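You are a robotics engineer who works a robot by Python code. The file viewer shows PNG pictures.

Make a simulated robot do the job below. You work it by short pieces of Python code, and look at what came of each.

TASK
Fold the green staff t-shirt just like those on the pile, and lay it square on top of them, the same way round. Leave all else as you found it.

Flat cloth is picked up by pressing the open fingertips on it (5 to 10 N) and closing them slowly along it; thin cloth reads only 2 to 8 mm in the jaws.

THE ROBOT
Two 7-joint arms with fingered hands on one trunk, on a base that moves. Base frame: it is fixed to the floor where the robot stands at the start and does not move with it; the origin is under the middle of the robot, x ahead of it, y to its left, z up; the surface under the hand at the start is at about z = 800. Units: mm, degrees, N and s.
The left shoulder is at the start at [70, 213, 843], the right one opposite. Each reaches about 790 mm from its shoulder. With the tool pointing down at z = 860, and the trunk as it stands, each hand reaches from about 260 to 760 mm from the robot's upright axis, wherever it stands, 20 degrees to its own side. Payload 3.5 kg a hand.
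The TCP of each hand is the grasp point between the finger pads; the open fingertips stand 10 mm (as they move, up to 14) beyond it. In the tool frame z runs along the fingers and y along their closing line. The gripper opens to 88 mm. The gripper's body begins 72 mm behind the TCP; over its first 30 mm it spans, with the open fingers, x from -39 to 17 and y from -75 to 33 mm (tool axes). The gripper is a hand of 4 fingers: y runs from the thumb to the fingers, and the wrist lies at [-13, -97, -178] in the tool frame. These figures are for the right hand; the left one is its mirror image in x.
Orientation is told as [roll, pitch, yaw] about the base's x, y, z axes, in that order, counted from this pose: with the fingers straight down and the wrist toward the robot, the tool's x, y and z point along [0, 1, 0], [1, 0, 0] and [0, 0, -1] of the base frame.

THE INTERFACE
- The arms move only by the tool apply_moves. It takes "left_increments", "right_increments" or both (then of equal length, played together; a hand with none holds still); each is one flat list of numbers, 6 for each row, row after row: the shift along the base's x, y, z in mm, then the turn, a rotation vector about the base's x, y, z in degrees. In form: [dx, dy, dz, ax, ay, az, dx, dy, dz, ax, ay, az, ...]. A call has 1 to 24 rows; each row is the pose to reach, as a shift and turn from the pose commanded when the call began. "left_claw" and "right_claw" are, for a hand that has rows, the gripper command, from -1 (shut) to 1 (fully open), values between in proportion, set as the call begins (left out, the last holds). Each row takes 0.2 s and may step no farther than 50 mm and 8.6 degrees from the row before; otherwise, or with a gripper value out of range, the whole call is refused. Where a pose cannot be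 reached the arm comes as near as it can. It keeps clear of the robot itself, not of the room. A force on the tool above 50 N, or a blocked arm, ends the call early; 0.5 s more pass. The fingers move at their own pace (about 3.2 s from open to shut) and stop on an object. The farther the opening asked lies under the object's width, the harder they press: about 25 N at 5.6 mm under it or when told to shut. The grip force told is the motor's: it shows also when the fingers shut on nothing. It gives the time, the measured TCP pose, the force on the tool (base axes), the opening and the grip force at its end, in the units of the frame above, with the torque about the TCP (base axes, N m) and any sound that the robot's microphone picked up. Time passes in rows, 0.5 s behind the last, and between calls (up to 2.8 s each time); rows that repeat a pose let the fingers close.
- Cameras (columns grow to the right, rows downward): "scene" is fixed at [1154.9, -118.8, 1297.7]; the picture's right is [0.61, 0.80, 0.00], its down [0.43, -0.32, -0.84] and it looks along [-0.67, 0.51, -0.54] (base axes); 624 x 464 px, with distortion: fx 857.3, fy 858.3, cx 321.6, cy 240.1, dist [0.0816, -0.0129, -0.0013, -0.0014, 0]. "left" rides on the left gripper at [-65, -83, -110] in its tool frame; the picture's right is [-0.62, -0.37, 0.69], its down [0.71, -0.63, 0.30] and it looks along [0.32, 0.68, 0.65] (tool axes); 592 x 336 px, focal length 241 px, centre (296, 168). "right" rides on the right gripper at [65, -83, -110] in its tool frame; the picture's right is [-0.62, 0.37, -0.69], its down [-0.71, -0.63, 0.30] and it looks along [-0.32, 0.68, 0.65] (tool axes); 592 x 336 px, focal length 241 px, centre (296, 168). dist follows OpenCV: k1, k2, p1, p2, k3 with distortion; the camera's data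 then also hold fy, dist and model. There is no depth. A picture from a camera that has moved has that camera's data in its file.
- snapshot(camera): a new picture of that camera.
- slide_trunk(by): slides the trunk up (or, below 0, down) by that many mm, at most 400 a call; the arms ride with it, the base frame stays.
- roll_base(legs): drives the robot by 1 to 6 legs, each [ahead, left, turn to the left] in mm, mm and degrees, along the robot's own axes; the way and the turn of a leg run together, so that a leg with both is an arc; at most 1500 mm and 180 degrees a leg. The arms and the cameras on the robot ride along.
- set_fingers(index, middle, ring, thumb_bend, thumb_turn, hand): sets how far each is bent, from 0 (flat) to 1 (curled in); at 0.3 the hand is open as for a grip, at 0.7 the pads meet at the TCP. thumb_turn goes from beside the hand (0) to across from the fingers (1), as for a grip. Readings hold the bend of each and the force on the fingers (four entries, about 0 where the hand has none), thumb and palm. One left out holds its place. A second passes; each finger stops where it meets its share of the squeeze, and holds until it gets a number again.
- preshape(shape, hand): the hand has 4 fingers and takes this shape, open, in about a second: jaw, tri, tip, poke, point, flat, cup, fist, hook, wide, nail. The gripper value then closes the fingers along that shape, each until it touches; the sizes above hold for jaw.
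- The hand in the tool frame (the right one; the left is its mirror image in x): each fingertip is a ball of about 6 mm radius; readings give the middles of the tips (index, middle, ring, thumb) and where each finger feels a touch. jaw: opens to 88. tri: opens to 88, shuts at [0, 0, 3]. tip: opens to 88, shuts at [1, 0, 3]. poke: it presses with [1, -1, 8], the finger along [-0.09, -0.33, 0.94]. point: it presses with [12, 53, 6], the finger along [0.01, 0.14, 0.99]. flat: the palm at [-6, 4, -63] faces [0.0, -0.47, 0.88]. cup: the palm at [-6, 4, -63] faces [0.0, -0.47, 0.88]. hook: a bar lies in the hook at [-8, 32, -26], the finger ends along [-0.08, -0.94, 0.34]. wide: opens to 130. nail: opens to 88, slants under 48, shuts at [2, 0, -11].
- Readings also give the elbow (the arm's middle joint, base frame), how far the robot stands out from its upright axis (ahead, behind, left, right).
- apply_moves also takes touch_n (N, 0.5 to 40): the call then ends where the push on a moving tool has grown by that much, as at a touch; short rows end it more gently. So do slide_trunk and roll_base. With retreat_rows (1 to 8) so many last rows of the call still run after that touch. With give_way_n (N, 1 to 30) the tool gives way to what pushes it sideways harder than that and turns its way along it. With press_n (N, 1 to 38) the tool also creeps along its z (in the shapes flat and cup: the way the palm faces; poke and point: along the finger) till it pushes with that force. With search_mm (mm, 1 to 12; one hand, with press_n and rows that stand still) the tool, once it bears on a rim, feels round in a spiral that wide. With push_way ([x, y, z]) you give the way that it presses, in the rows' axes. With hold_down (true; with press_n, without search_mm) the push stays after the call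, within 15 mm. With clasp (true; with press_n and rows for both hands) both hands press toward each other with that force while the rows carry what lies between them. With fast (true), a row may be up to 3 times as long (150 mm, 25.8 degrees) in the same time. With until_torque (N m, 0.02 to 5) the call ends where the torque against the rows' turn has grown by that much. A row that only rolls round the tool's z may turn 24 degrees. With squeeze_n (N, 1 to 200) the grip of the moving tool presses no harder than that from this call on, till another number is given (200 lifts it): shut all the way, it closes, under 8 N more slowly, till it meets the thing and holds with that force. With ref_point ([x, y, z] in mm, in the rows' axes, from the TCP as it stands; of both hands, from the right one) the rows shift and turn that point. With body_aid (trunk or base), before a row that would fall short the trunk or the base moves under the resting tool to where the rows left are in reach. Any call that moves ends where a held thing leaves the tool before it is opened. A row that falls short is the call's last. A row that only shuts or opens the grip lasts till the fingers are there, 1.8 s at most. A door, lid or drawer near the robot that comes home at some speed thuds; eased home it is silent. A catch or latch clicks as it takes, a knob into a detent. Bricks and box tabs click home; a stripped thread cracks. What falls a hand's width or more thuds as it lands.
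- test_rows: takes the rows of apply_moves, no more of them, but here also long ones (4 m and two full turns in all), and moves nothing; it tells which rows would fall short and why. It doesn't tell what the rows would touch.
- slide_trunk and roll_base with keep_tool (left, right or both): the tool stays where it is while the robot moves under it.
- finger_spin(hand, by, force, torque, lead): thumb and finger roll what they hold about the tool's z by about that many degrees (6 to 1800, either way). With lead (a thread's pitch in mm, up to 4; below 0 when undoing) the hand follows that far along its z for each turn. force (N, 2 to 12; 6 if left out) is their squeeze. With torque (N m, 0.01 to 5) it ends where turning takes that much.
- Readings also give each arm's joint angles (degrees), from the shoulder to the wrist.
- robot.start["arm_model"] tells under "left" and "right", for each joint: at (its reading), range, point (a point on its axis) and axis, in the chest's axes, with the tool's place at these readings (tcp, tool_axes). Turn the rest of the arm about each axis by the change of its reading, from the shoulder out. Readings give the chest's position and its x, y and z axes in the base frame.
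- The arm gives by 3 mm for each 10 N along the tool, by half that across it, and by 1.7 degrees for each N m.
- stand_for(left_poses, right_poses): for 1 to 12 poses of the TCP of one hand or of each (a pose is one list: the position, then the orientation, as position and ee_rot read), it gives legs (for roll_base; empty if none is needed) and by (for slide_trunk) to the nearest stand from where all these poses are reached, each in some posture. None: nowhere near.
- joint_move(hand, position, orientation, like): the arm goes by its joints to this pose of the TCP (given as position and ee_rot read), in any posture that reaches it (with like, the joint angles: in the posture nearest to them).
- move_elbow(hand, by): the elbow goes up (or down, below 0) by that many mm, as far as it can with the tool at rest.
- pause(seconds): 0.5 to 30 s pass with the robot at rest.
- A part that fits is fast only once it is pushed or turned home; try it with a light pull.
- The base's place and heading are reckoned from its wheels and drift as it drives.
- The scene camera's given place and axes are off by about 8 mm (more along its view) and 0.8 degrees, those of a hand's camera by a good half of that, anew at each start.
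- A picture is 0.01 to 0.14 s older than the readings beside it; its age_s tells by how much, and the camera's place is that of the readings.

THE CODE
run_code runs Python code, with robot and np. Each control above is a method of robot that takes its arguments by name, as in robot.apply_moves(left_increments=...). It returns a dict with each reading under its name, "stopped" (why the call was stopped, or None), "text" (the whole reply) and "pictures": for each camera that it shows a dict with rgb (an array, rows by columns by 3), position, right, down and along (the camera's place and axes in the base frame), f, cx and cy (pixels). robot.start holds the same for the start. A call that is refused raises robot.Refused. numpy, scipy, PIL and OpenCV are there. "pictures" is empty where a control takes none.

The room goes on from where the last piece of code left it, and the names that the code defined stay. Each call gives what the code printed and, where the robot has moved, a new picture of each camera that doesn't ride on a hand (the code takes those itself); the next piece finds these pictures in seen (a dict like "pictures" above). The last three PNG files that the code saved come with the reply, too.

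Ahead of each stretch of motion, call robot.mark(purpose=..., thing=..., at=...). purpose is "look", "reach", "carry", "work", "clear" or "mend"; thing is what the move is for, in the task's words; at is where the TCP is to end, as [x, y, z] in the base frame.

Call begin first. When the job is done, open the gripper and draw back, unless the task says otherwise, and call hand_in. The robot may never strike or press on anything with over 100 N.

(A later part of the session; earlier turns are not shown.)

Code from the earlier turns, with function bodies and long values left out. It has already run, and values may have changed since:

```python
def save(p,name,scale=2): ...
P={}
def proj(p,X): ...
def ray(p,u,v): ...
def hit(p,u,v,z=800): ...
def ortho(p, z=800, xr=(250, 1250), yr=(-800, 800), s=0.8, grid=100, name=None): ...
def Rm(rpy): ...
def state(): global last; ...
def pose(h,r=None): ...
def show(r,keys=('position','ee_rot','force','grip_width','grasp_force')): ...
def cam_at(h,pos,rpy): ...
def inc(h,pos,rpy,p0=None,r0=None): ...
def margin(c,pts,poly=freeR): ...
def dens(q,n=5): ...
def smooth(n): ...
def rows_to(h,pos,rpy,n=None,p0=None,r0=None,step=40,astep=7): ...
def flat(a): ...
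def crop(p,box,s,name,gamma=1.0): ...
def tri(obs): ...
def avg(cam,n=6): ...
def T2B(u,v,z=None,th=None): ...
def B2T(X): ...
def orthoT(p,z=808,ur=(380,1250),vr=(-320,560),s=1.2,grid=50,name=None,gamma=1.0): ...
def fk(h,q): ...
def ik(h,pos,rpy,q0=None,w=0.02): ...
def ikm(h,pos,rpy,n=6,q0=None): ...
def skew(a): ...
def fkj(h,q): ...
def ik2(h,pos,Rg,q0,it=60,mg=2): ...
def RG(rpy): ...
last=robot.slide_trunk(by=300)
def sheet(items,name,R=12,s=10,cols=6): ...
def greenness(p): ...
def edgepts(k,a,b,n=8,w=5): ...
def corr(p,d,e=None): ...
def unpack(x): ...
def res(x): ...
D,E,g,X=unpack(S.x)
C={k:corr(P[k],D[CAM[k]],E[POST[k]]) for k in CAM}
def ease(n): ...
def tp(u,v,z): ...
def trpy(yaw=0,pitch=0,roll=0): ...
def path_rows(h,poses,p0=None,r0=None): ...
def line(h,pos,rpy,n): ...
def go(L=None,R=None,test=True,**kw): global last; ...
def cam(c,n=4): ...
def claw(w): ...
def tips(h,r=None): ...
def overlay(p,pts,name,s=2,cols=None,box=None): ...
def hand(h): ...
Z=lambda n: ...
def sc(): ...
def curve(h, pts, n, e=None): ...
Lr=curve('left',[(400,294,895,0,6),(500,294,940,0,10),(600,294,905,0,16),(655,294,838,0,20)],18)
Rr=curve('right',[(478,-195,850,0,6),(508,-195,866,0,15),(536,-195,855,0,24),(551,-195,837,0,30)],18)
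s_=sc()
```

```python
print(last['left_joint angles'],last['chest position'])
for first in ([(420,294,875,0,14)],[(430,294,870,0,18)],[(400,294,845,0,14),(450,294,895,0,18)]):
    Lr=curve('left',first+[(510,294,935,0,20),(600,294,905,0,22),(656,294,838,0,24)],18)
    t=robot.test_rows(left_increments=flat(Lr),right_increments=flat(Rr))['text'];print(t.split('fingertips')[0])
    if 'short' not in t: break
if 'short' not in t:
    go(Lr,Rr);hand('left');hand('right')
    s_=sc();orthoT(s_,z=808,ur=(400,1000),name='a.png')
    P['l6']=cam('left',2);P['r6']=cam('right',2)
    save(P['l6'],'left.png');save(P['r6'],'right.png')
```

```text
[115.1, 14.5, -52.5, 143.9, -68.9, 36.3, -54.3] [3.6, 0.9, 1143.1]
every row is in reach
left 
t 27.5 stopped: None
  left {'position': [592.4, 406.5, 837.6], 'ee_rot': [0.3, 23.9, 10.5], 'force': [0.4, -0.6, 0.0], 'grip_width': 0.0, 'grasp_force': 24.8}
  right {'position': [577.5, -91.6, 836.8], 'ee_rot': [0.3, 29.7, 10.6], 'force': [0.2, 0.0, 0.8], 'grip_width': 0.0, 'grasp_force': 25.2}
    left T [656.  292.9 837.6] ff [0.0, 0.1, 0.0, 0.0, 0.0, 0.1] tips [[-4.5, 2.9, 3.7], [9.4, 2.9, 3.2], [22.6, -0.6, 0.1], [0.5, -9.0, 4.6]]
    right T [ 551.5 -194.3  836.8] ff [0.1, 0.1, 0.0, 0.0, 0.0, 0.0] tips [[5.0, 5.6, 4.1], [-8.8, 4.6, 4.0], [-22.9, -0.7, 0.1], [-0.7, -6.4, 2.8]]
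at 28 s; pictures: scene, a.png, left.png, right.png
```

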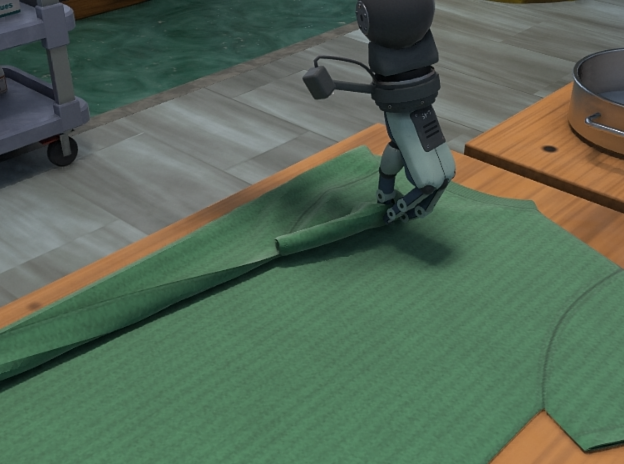

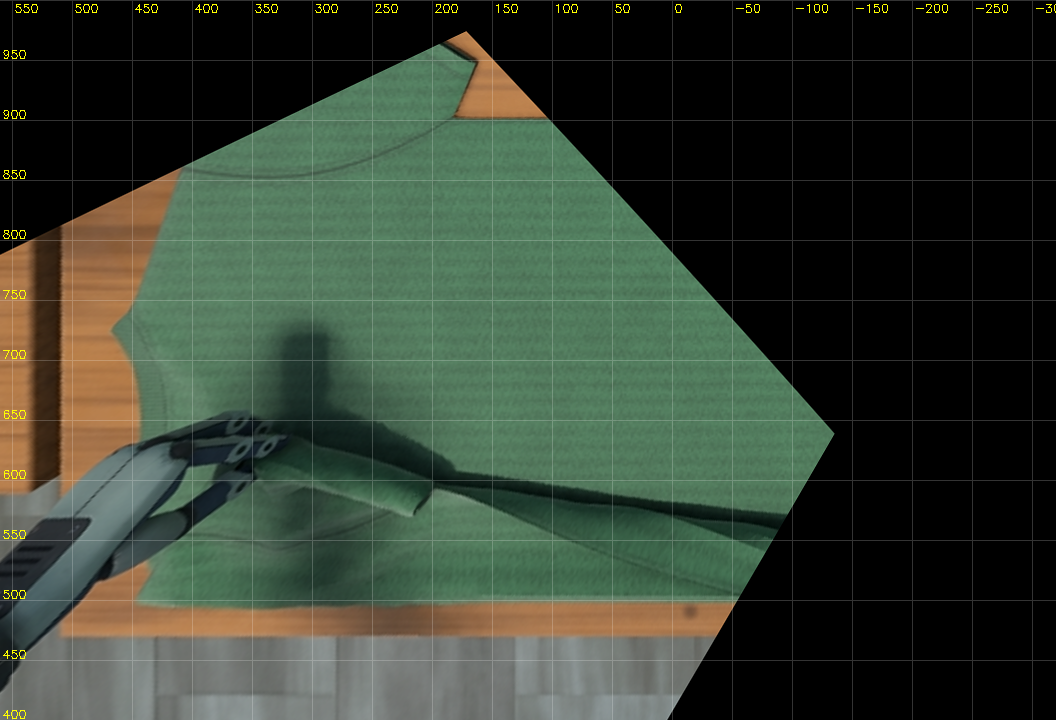

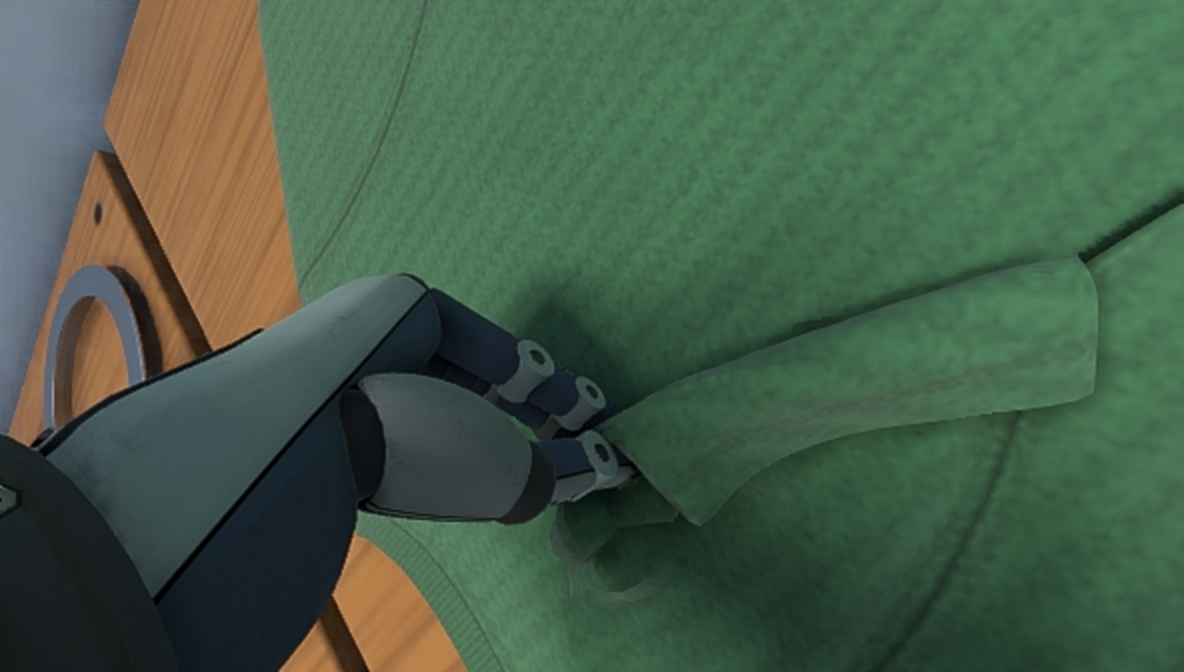

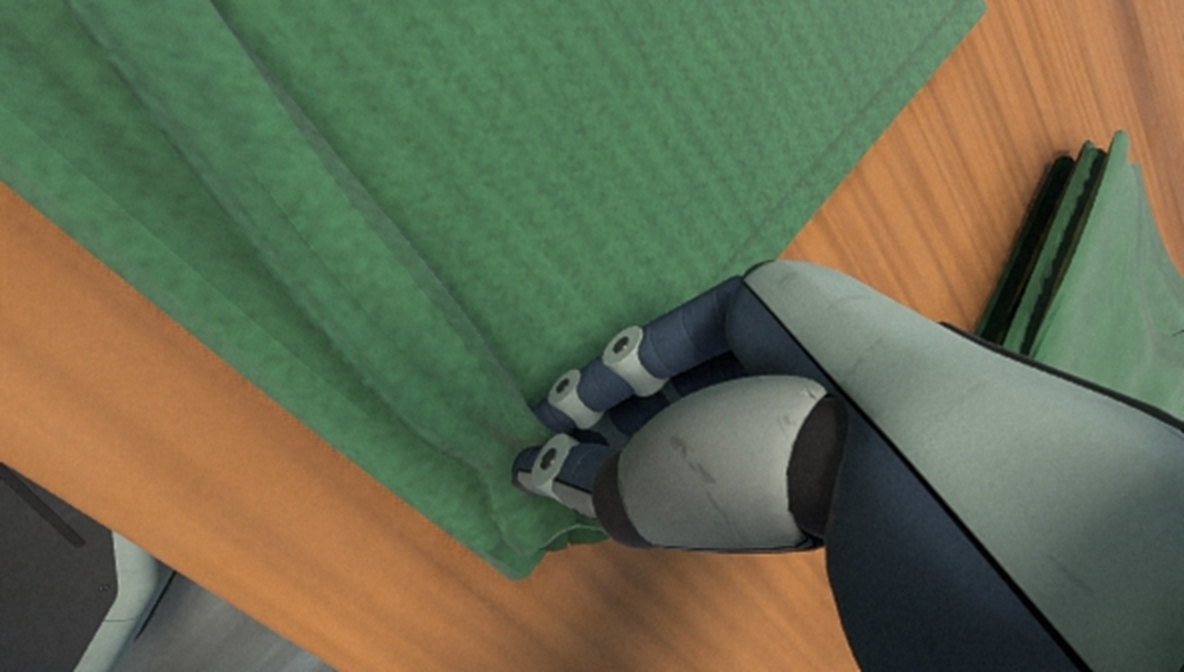

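```python
for z in (804,810): print([B2T(hit(P['r6'],u/2,v/2,z)).round() for u,v in ((0,183),(250,378),(512,578),(985,10))])
go(curve('left',[(677,293,834,0,24)],3),curve('right',[(569,-194,834,0,30)],3))
Lr=curve('left',[(700,293,830,0,12),(745,293,830,0,-5),(765,293,850,0,-14)],12,e=np.linspace(0,1,13)[1:]**1.3)
Rr=curve('right',[(592,-194,830,0,15),(635,-194,830,0,-3),(655,-194,850,0,-10)],12,e=np.linspace(0,1,13)[1:]**1.3)
robot.mark(purpose='clear',thing='green t-shirt: near side',at=list(map(float,tp(765,293,850))))
go(Lr,Rr,left_claw=claw(50),right_claw=claw(50));hand('left');hand('right')
s_=sc();orthoT(s_,z=808,ur=(400,1000),name='a.png')
P['l7']=cam('left',2);P['r7']=cam('right',2)
save(P['l7'],'left.png');save(P['r7'],'right.png')
```

```text
[array([506., -58., 804.]), array([ 507., -126.,  804.]), array([ 510., -233.,  804.]), array([ 901., -229.,  804.])]
[array([507., -61., 810.]), array([ 508., -127.,  810.]), array([ 511., -230.,  810.]), array([ 888., -226.,  810.])]
t 29.3 stopped: None
  left {'position': [612.2, 411.1, 834.3], 'ee_rot': [0.0, 24.2, 10.4], 'force': [0.5, -0.6, 0.0], 'grip_width': 0.0, 'grasp_force': 25.1}
  right {'position': [593.7, -88.7, 834.1], 'ee_rot': [-0.1, 30.0, 10.3], 'force': [0.3, 0.4, 1.2], 'grip_width': 0.0, 'grasp_force': 25.4}
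t 33.1 stopped: None
  left {'position': [699.8, 425.6, 850.0], 'ee_rot': [-0.1, -14.1, 10.5], 'force': [-0.3, 0.1, -0.1], 'grip_width': 50.4, 'grasp_force': 0.1}
  right {'position': [679.1, -72.7, 849.6], 'ee_rot': [0.1, -9.7, 10.4], 'force': [-0.6, 0.4, -0.2], 'grip_width': 49.1, 'grasp_force': 0.0}
    left T [765.1 292.3 850. ] ff [0.0, 0.0, 0.0, 0.0, 0.0, 0.0] tips [[-4.7, 30.5, 3.1], [8.9, 31.1, 3.8], [22.4, 30.4, 1.1], [-0.1, -32.0, 3.9]]
    right T [ 654.8 -194.1  849.6] ff [0.1, 0.0, 0.0, 0.0, 0.1, 0.0] tips [[5.4, 30.9, 3.2], [-9.7, 31.5, 3.4], [-23.3, 30.8, 0.3], [-0.8, -31.8, 2.7]]
at 33 s; pictures: scene, a.png, left.png, right.png
```

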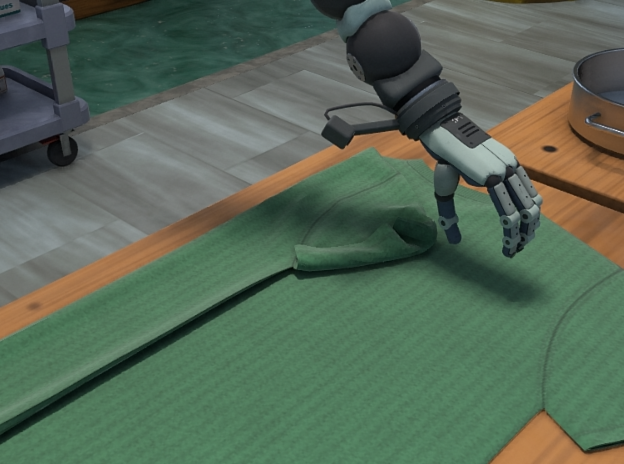

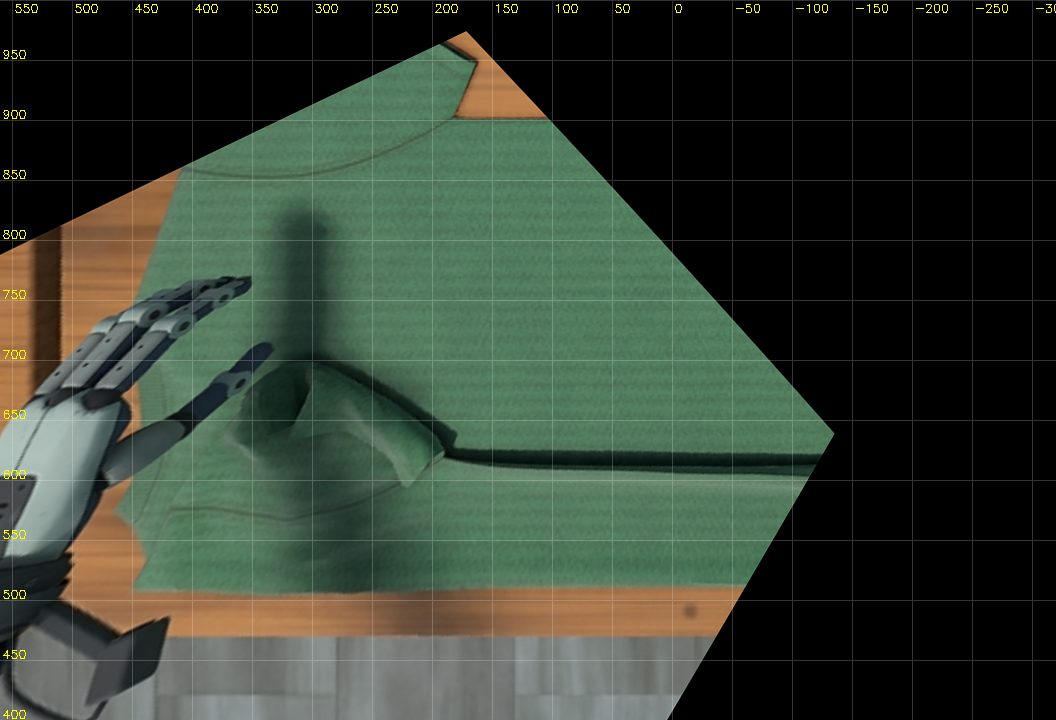

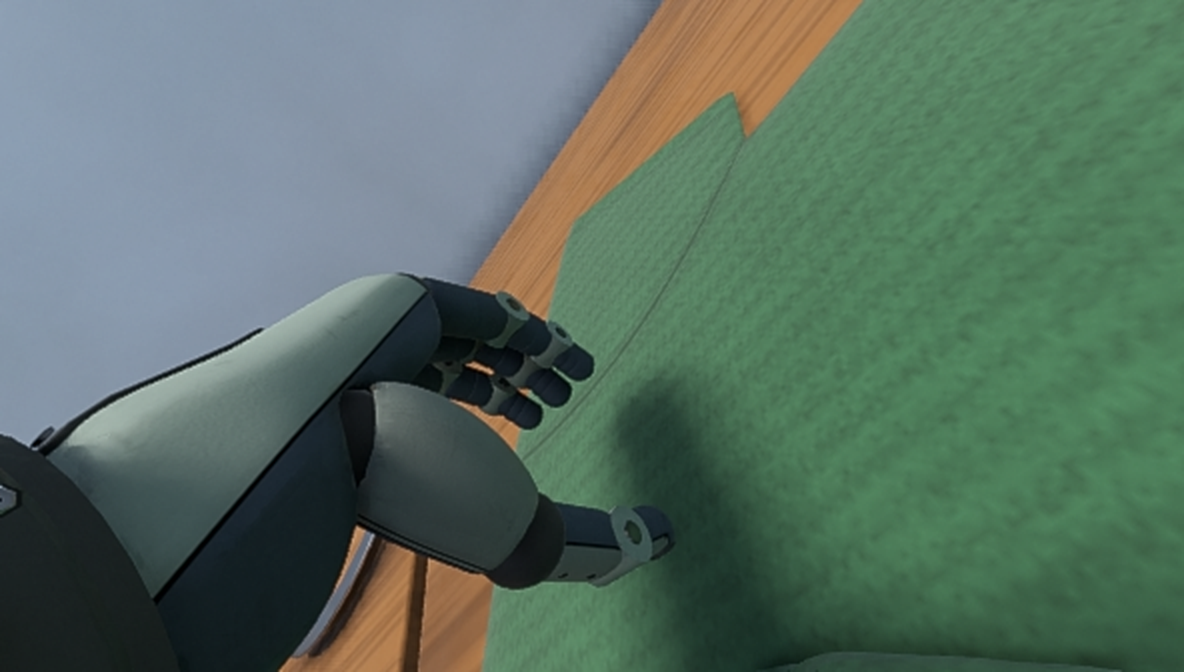

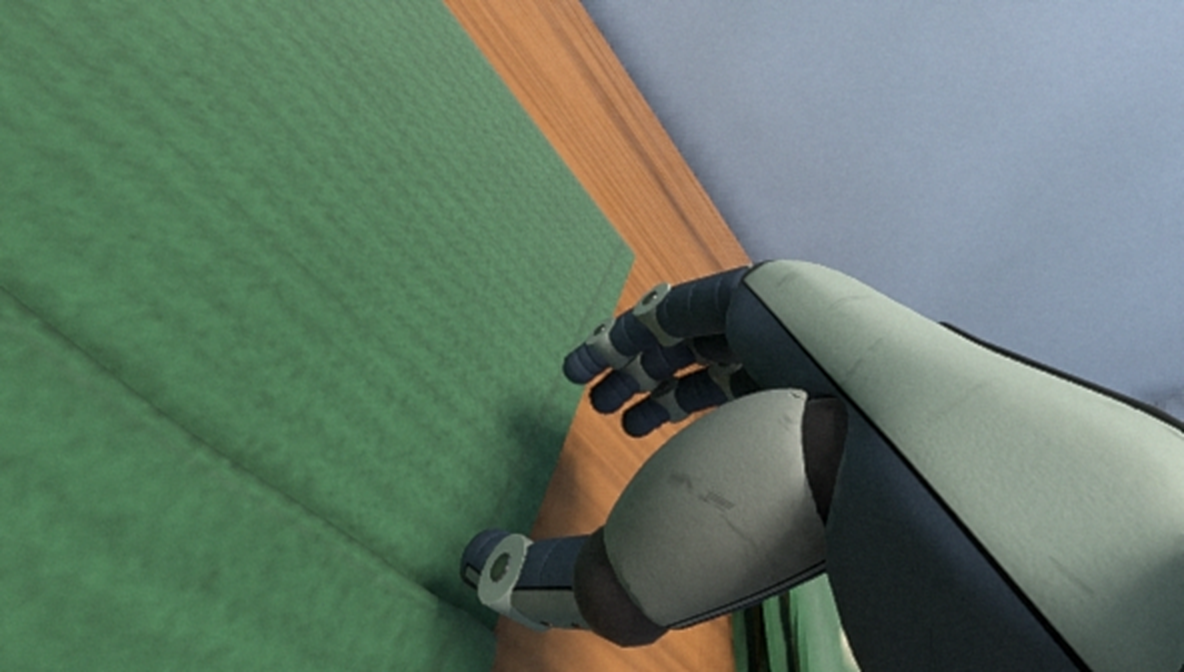

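```python
s_=corr(avg('scene',8),D['scene']);P['s7']=s_
crop(s_,(270,150,470,300),6,'a.png',0.7)
orthoT(s_,z=818,ur=(520,780),vr=(130,450),s=3.5,grid=25,name='b.png',gamma=0.7)
```

```text
at 33 s; pictures: a.png, b.png
```

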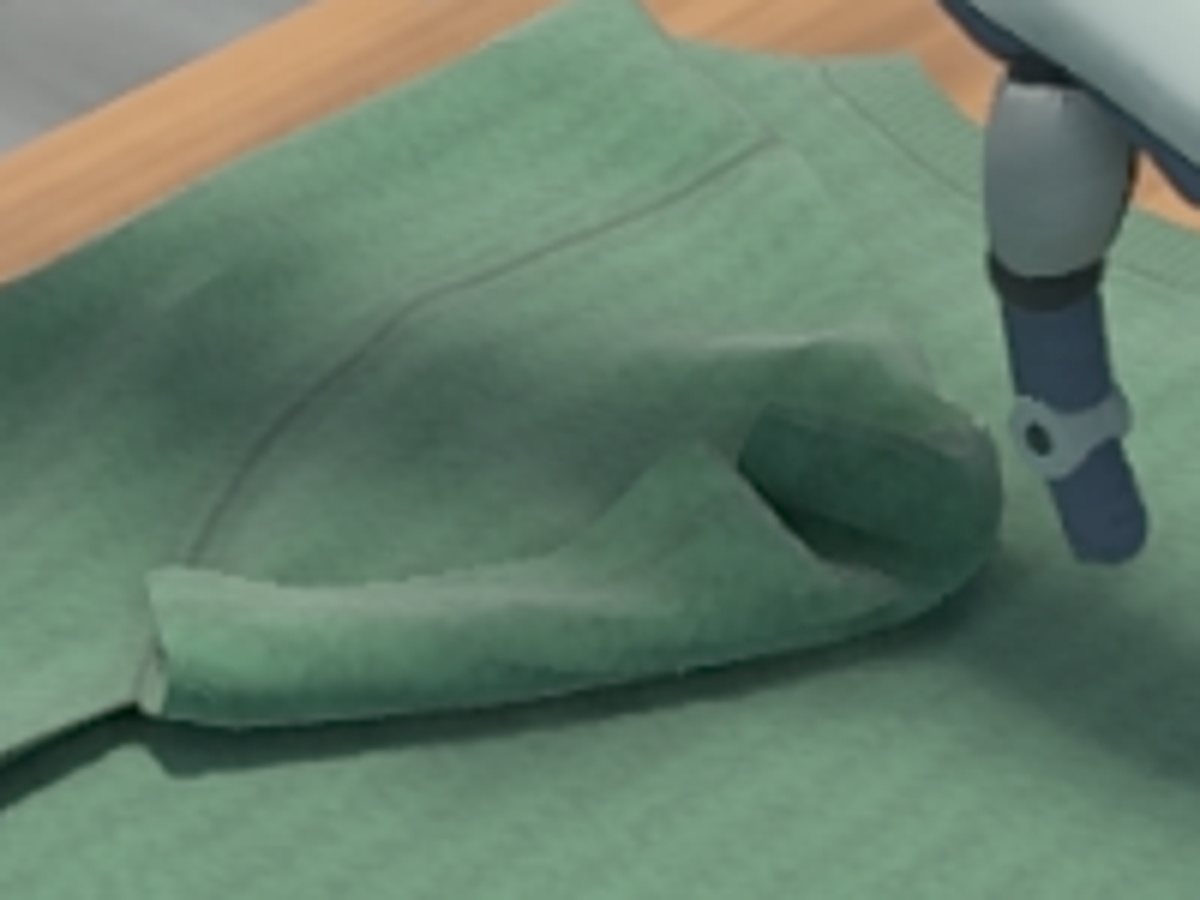

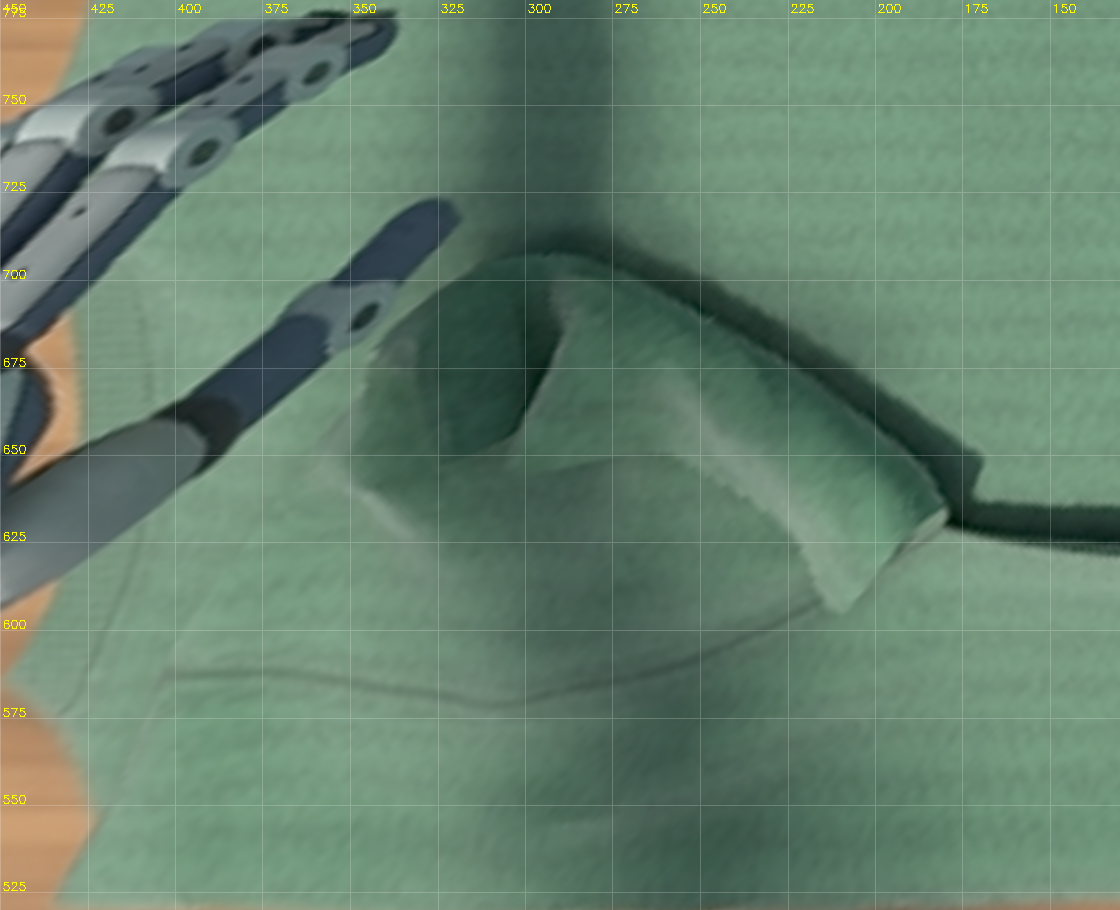

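```python
robot.mark(purpose='mend',thing='green t-shirt: curled cuff of the near sleeve',at=list(map(float,tp(775,290,828))))
go(curve('left',[(720,296,868,0,-14),(660,302,866,0,-15),(628,304,848,0,-16)],7));hand('left');print(B2T(tips('left')))
P['l8']=cam('left',4);P['s8']=sc()
save(P['l8'],'left.png',3);crop(P['s8'],(270,130,470,280),6,'a.png',0.7)
```

```text
t 35.1 stopped: None
  left {'position': [562.6, 412.4, 848.1], 'ee_rot': [0.3, -15.8, 10.2], 'force': [-0.2, -0.1, 0.1], 'grip_width': 50.4, 'grasp_force': 0.1}
  right {'position': [678.6, -72.9, 849.5], 'ee_rot': [0.1, -9.7, 10.4], 'force': [-0.3, 0.8, -0.5], 'grip_width': 49.1, 'grasp_force': 0.1}
    left T [627.8 304.1 848.1] ff [0.0, 0.0, 0.0, 0.0, 0.0, 0.0] tips [[-4.7, 30.5, 3.1], [8.9, 31.1, 3.8], [22.4, 30.4, 1.1], [-0.1, -32.0, 3.9]]
[[657.99 299.28 853.4 ]
 [658.78 312.88 852.96]
 [657.4  326.37 855.43]
 [598.07 304.09 835.63]]
at 35 s; pictures: scene, left.png, a.png
```

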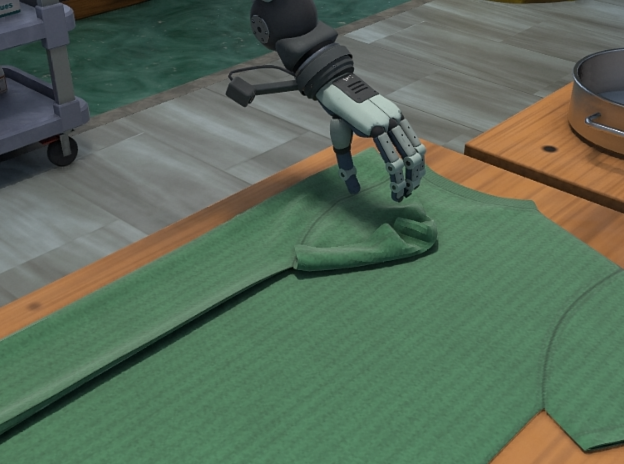

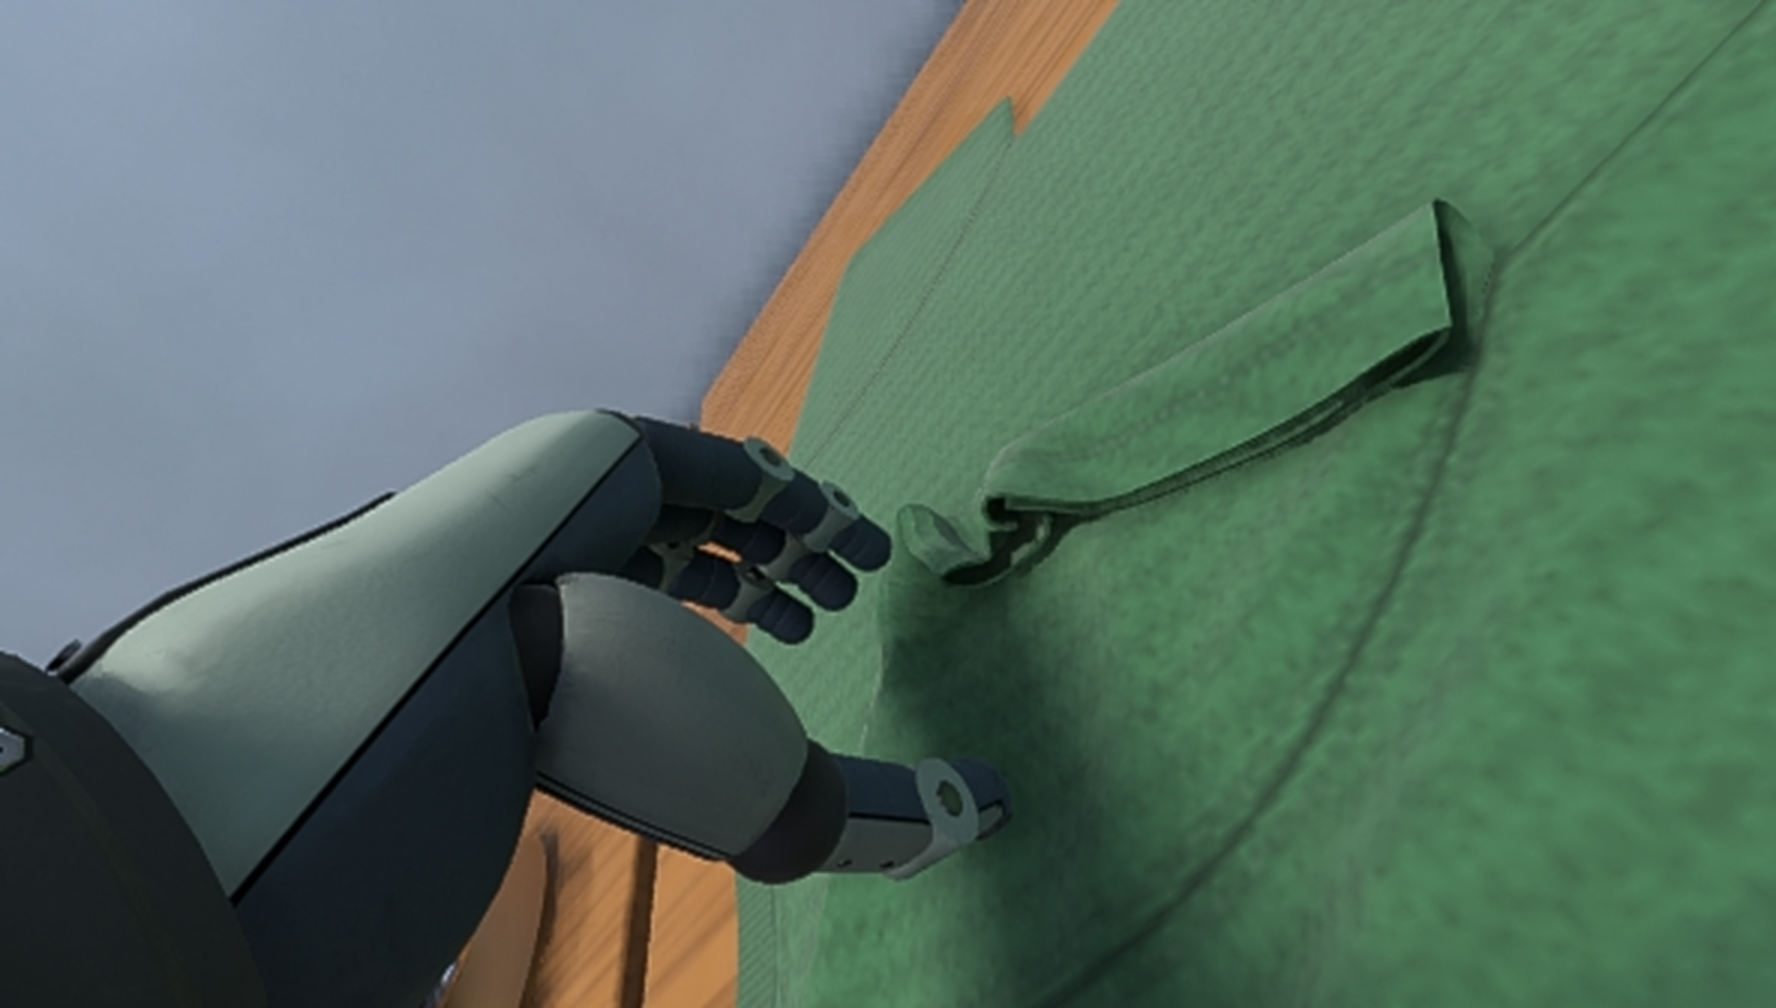

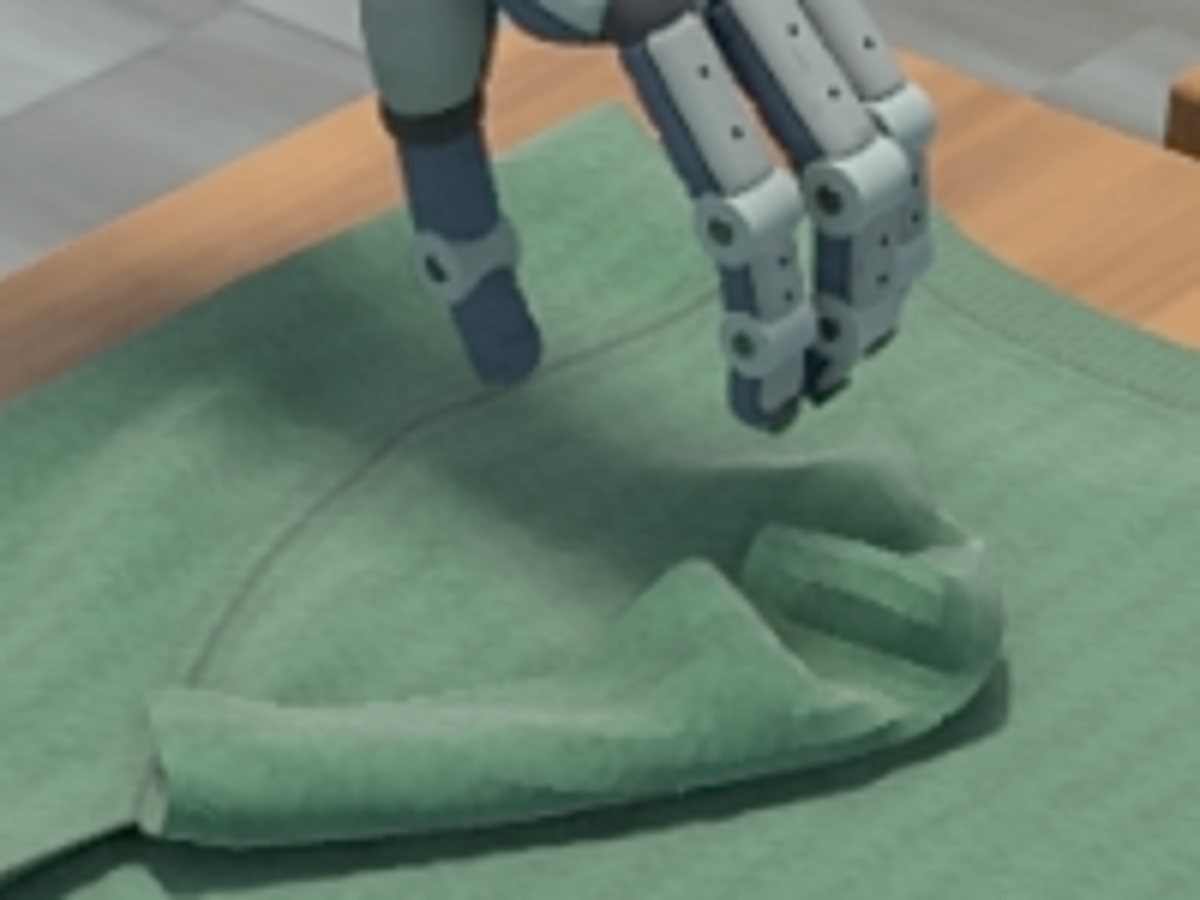

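```python
for n,a,b in (('corner',(483,109),(295,246.7)),('kink',(328,165.7),(386.7,223.3)),('tip',(315,192),(398.3,217.2)),('armpit',(499,89),(293.3,266.5)),('thumb',(326,263),(353,188))):
    X,e=tri([(P['l8'],*a),(P['s8'],*b)]);print(n,B2T(X),e)
for z in (808,815): print([B2T(hit(P['l8'],u/3,v/3,z)).round() for u,v in ((1050,1000),(1250,810),(1400,570))],[B2T(hit(P['s8'],270+u/6,130+v/6,z)).round() for u,v in ((700,300),(410,425),(270,560))])
```

```text
corner [612.65 201.01 823.  ] [[-2.8, 0.7], [-1.0, 0.3]]
kink [663.34 282.19 833.7 ] [[-2.2, 0.1], [-1.0, 1.2]]
tip [660.15 305.25 828.8 ] [[-2.9, 0.1], [-1.3, 1.7]]
armpit [624.66 185.59 812.6 ] [[-3.1, 0.9], [-1.2, 0.3]]
thumb [595.48 309.08 837.4 ] [[-3.5, 0.1], [-1.1, 1.3]]
[array([573., 328., 808.]), array([579., 276., 808.]), array([595., 233., 808.])] [array([577., 394., 808.]), array([568., 320., 808.]), array([581., 266., 808.])]
[array([570., 323., 815.]), array([575., 274., 815.]), array([590., 233., 815.])] [array([585., 384., 815.]), array([576., 310., 815.]), array([589., 258., 815.])]
at 35 s; pictures: none, as the robot has not moved
```

```python
go(curve('left',[(645,294,833,0,-20),(700,283,831.5,0,-20),(750,276,830.5,0,-21),(785,272,831,0,-24),(795,270,850,0,-24)],16));hand('left');print(B2T(tips('left')))
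P['s8']=sc()
crop(P['s8'],(270,130,520,310),5,'a.png',0.7)
```

```text
t 38.6 stopped: None
  left {'position': [733.7, 409.1, 849.8], 'ee_rot': [-0.1, -24.0, 10.3], 'force': [-0.3, 0.1, -0.3], 'grip_width': 50.6, 'grasp_force': 0.1}
  right {'position': [678.6, -72.8, 849.7], 'ee_rot': [0.1, -9.7, 10.4], 'force': [-0.3, 0.5, -0.7], 'grip_width': 49.1, 'grasp_force': 0.0}
    left T [795.5 269.9 849.8] ff [0.1, 0.0, 0.0, 0.1, 0.0, 0.0] tips [[-4.7, 30.5, 3.1], [8.9, 31.1, 3.8], [22.4, 30.4, 1.1], [-0.1, -32.0, 3.9]]
[[824.61 265.18 859.38]
 [825.48 278.77 858.96]
 [823.77 292.28 861.12]
 [767.85 269.87 833.22]]
at 39 s; pictures: scene, a.png
```

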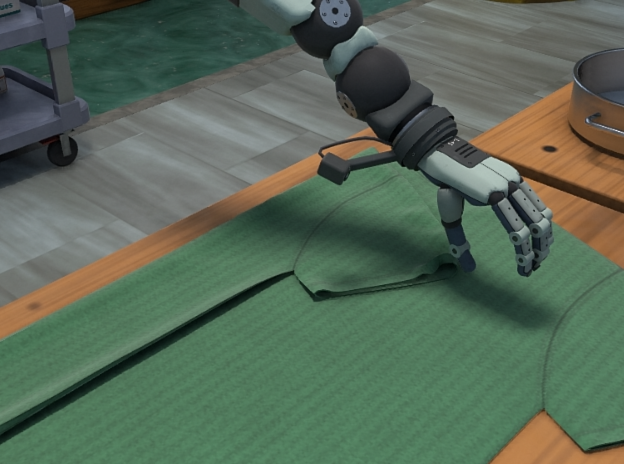

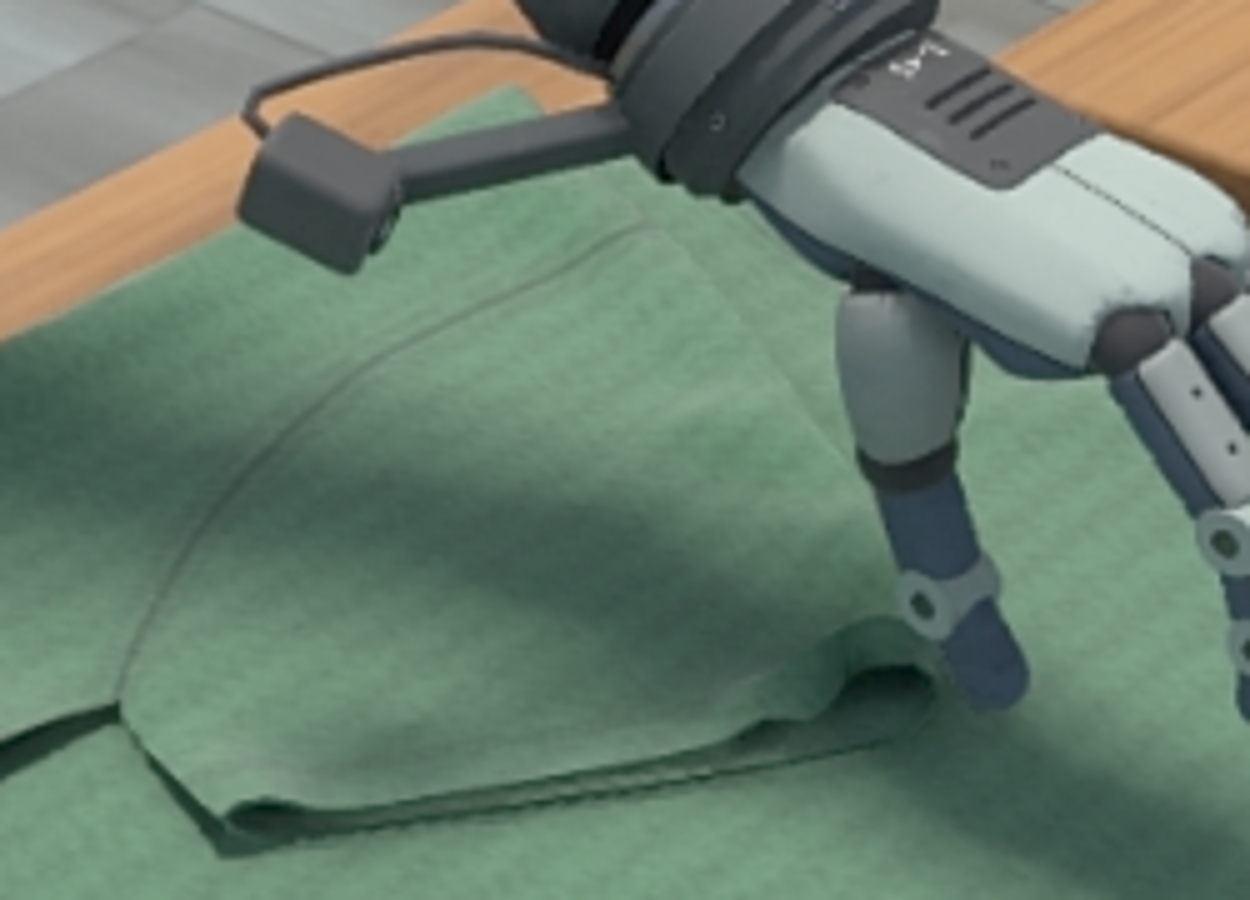

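```python
for z in (100,200,300):
    print(z,'base r6',[hit(P['r6'],u/2,v/2,z).round()[:2] for u,v in ((172,572),(112,530),(105,668),(118,590))],'l5',[hit(P['l5'],u/2,v/2,z).round()[:2] for u,v in ((1128,490),(1182,395),(1150,615))])
for z in (0,40): print('foot',[B2T(hit(P['l5'],u/2,v/2,z)).round() for u,v in ((793,465),(778,478),(478,650))],B2T(hit(C['left'],922/2,595/2,z)).round(),B2T(hit(C['l2'],958/2,590/2,z)).round())
print(tri([(P['l5'],793/2,465/2),(C['left'],922/2,595/2),(C['l2'],958/2,590/2),(corr(P['l3'],D['left']),914/2,582/2)]))
def reach(h,T,yaw,pit,st,q0=None,mg=2):
    # st: axis u, v, heading rel. table, chest z
    u0,v0,hd,ch=st;a=np.radians(hd);d=np.array(T,float)-[u0,v0,ch]
    X=np.array([d[0]*np.cos(a)+d[1]*np.sin(a)-7,-d[0]*np.sin(a)+d[1]*np.cos(a),d[2]])
    return ik2(h,X,RG([0,pit,yaw-hd]),q0 if q0 is not None else last[h+'_joint angles'],mg=mg)
for ch in (1000,1070,1143):
  for hd in (0,-10,-20,-30):
    best=None
    for v0 in (50,100,150,200,250):
        for u0 in range(130,330,10):
            ql,el,_=reach('left',[977,287,811],0,0,(u0,v0,hd,ch));
            if el>1 or ql[3]<20: continue
            qr,er,_=reach('right',[859,-196,811],0,0,(u0,v0,hd,ch))
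            if er<1 and qr[3]>20:
                if best is None or u0<best[0]: best=(u0,v0)
                break
    print(ch,hd,best)
```

```text
100 base r6 [array([ 139., -207.]), array([ 126., -111.]), array([  11., -265.]), array([  82., -185.])] l5 [array([196., 188.]), array([261.,  84.]), array([ 83., 256.])]
200 base r6 [array([ 187., -187.]), array([ 175., -102.]), array([  74., -238.]), array([ 137., -167.])] l5 [array([201., 198.]), array([258., 107.]), array([102., 258.])]
300 base r6 [array([ 235., -167.]), array([225., -93.]), array([ 136., -212.]), array([ 192., -150.])] l5 [array([206., 209.]), array([256., 129.]), array([120., 261.])]
foot [array([500., 457.,   0.]), array([499., 495.,   0.]), array([ 644., 1448.,    0.])] [492. 459.   0.] [487. 461.   0.]
foot [array([490., 447.,  40.]), array([490., 484.,  40.]), array([ 629., 1397.,   40.])] [488. 450.  40.] [484. 454.  40.]
(array([401.9, 532.1,  20.6]), [[0.9, 0.6], [0.3, -1.2], [-0.4, -2.5], [-2.1, 3.5]])
1000 0 (230, 50)
1000 -10 (190, 100)
1000 -20 (180, 50)
1000 -30 (230, 50)
1070 0 (230, 50)
1070 -10 (200, 50)
1070 -20 (190, 50)
1070 -30 (230, 100)
1143 0 (240, 100)
1143 -10 (210, 50)
1143 -20 (200, 50)
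1143 -30 (250, 50)
at 39 s; pictures: none, as the robot has not moved
```

```python
for st in [(210,85,-15,1143),(215,70,-15,1143),(220,60,-15,1143),(220,100,-12,1143),(225,80,-10.4,1143),(210,85,-15,1080)]:
    o=[]
    for h,T,p in (('left',[977,287,811],0),('right',[864,-196,811],0),('left',[800,287,935],-10),('left',[625,287,840],-10),('left',[545,287,835],15),('right',[660,-196,830],15)):
        q,e,_=reach(h,T,0,p,st);o.append((round(q[3]),round(e)))
    print(st,o)
print(robot.stand_for(left_poses=[list(map(float,tp(977,287,811)))+trpy()],right_poses=[list(map(float,tp(864,-196,811)))+trpy()])['text'])
print(last['robot x, y, heading'])
```

```text
(210, 85, -15, 1143) [(42, 0), (45, 0), (120, 0), (142, 24), (142, 35), (104, 0)]
(215, 70, -15, 1143) [(44, 0), (49, 0), (120, 0), (142, 25), (142, 36), (106, 0)]
(220, 60, -15, 1143) [(46, 0), (52, 0), (121, 0), (142, 25), (142, 37), (107, 0)]
(220, 100, -12, 1143) [(43, 0), (56, 0), (120, 0), (142, 27), (142, 38), (108, 0)]
(225, 80, -10.4, 1143) [(42, 0), (62, 0), (120, 0), (142, 25), (142, 36), (112, 0)]
(210, 85, -15, 1080) [(50, 0), (53, 0), (120, 0), (142, 50), (142, 51), (107, 0)]
legs: [[300.0, 150.0, 0.0]]
by: 0.0
[-4.3, -1.4, 0.1]
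at 39 s; pictures: scene
```

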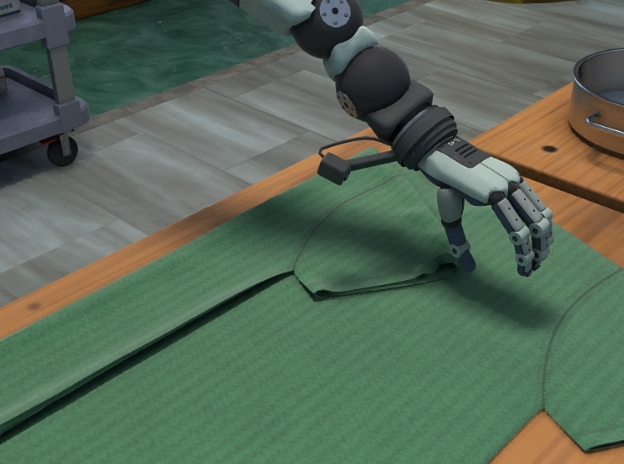

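```python
robot.mark(purpose='reach',thing='green t-shirt: far sleeve and far hem corner',at=list(map(float,tp(977,287,815))))
last=robot.roll_base(legs=[[208,120,0]]);show(last);print(last['robot x, y, heading'],last['stands out'],last['chest position']);hand('left');hand('right')
P['l9']=cam('left');P['r9']=cam('right');P['s9']=sc()
save(P['l9'],'left.png');save(P['r9'],'right.png');orthoT(P['s9'],z=804,ur=(400,1000),name='a.png')
```

```text
t 41.2 stopped: None
  left {'position': [935.2, 531.6, 850.2], 'ee_rot': [-0.1, -24.1, 10.5], 'force': [-0.5, 0.1, -0.1], 'grip_width': 50.6, 'grasp_force': 0.0}
  right {'position': [882.2, 49.8, 849.7], 'ee_rot': [0.1, -9.7, 10.7], 'force': [-0.5, 0.4, 0.0], 'grip_width': 49.1, 'grasp_force': 0.1}
[199.9, 120.4, 0.3] [770.0, 260.0, 450.0, 270.0] [208.6, 120.7, 1143.0]
    left T [1015.8  354.   850.2] ff [0.0, 0.0, 0.1, 0.0, 0.0, 0.1] tips [[-4.7, 30.5, 3.1], [8.9, 31.1, 3.8], [22.4, 30.4, 1.1], [-0.1, -32.0, 3.9]]
    right T [ 876.7 -110.3  849.7] ff [0.0, 0.0, 0.1, 0.1, 0.0, 0.0] tips [[5.4, 30.9, 3.2], [-9.7, 31.5, 3.4], [-23.3, 30.8, 0.3], [-0.8, -31.8, 2.7]]
at 41 s; pictures: scene, left.png, right.png, a.png
```

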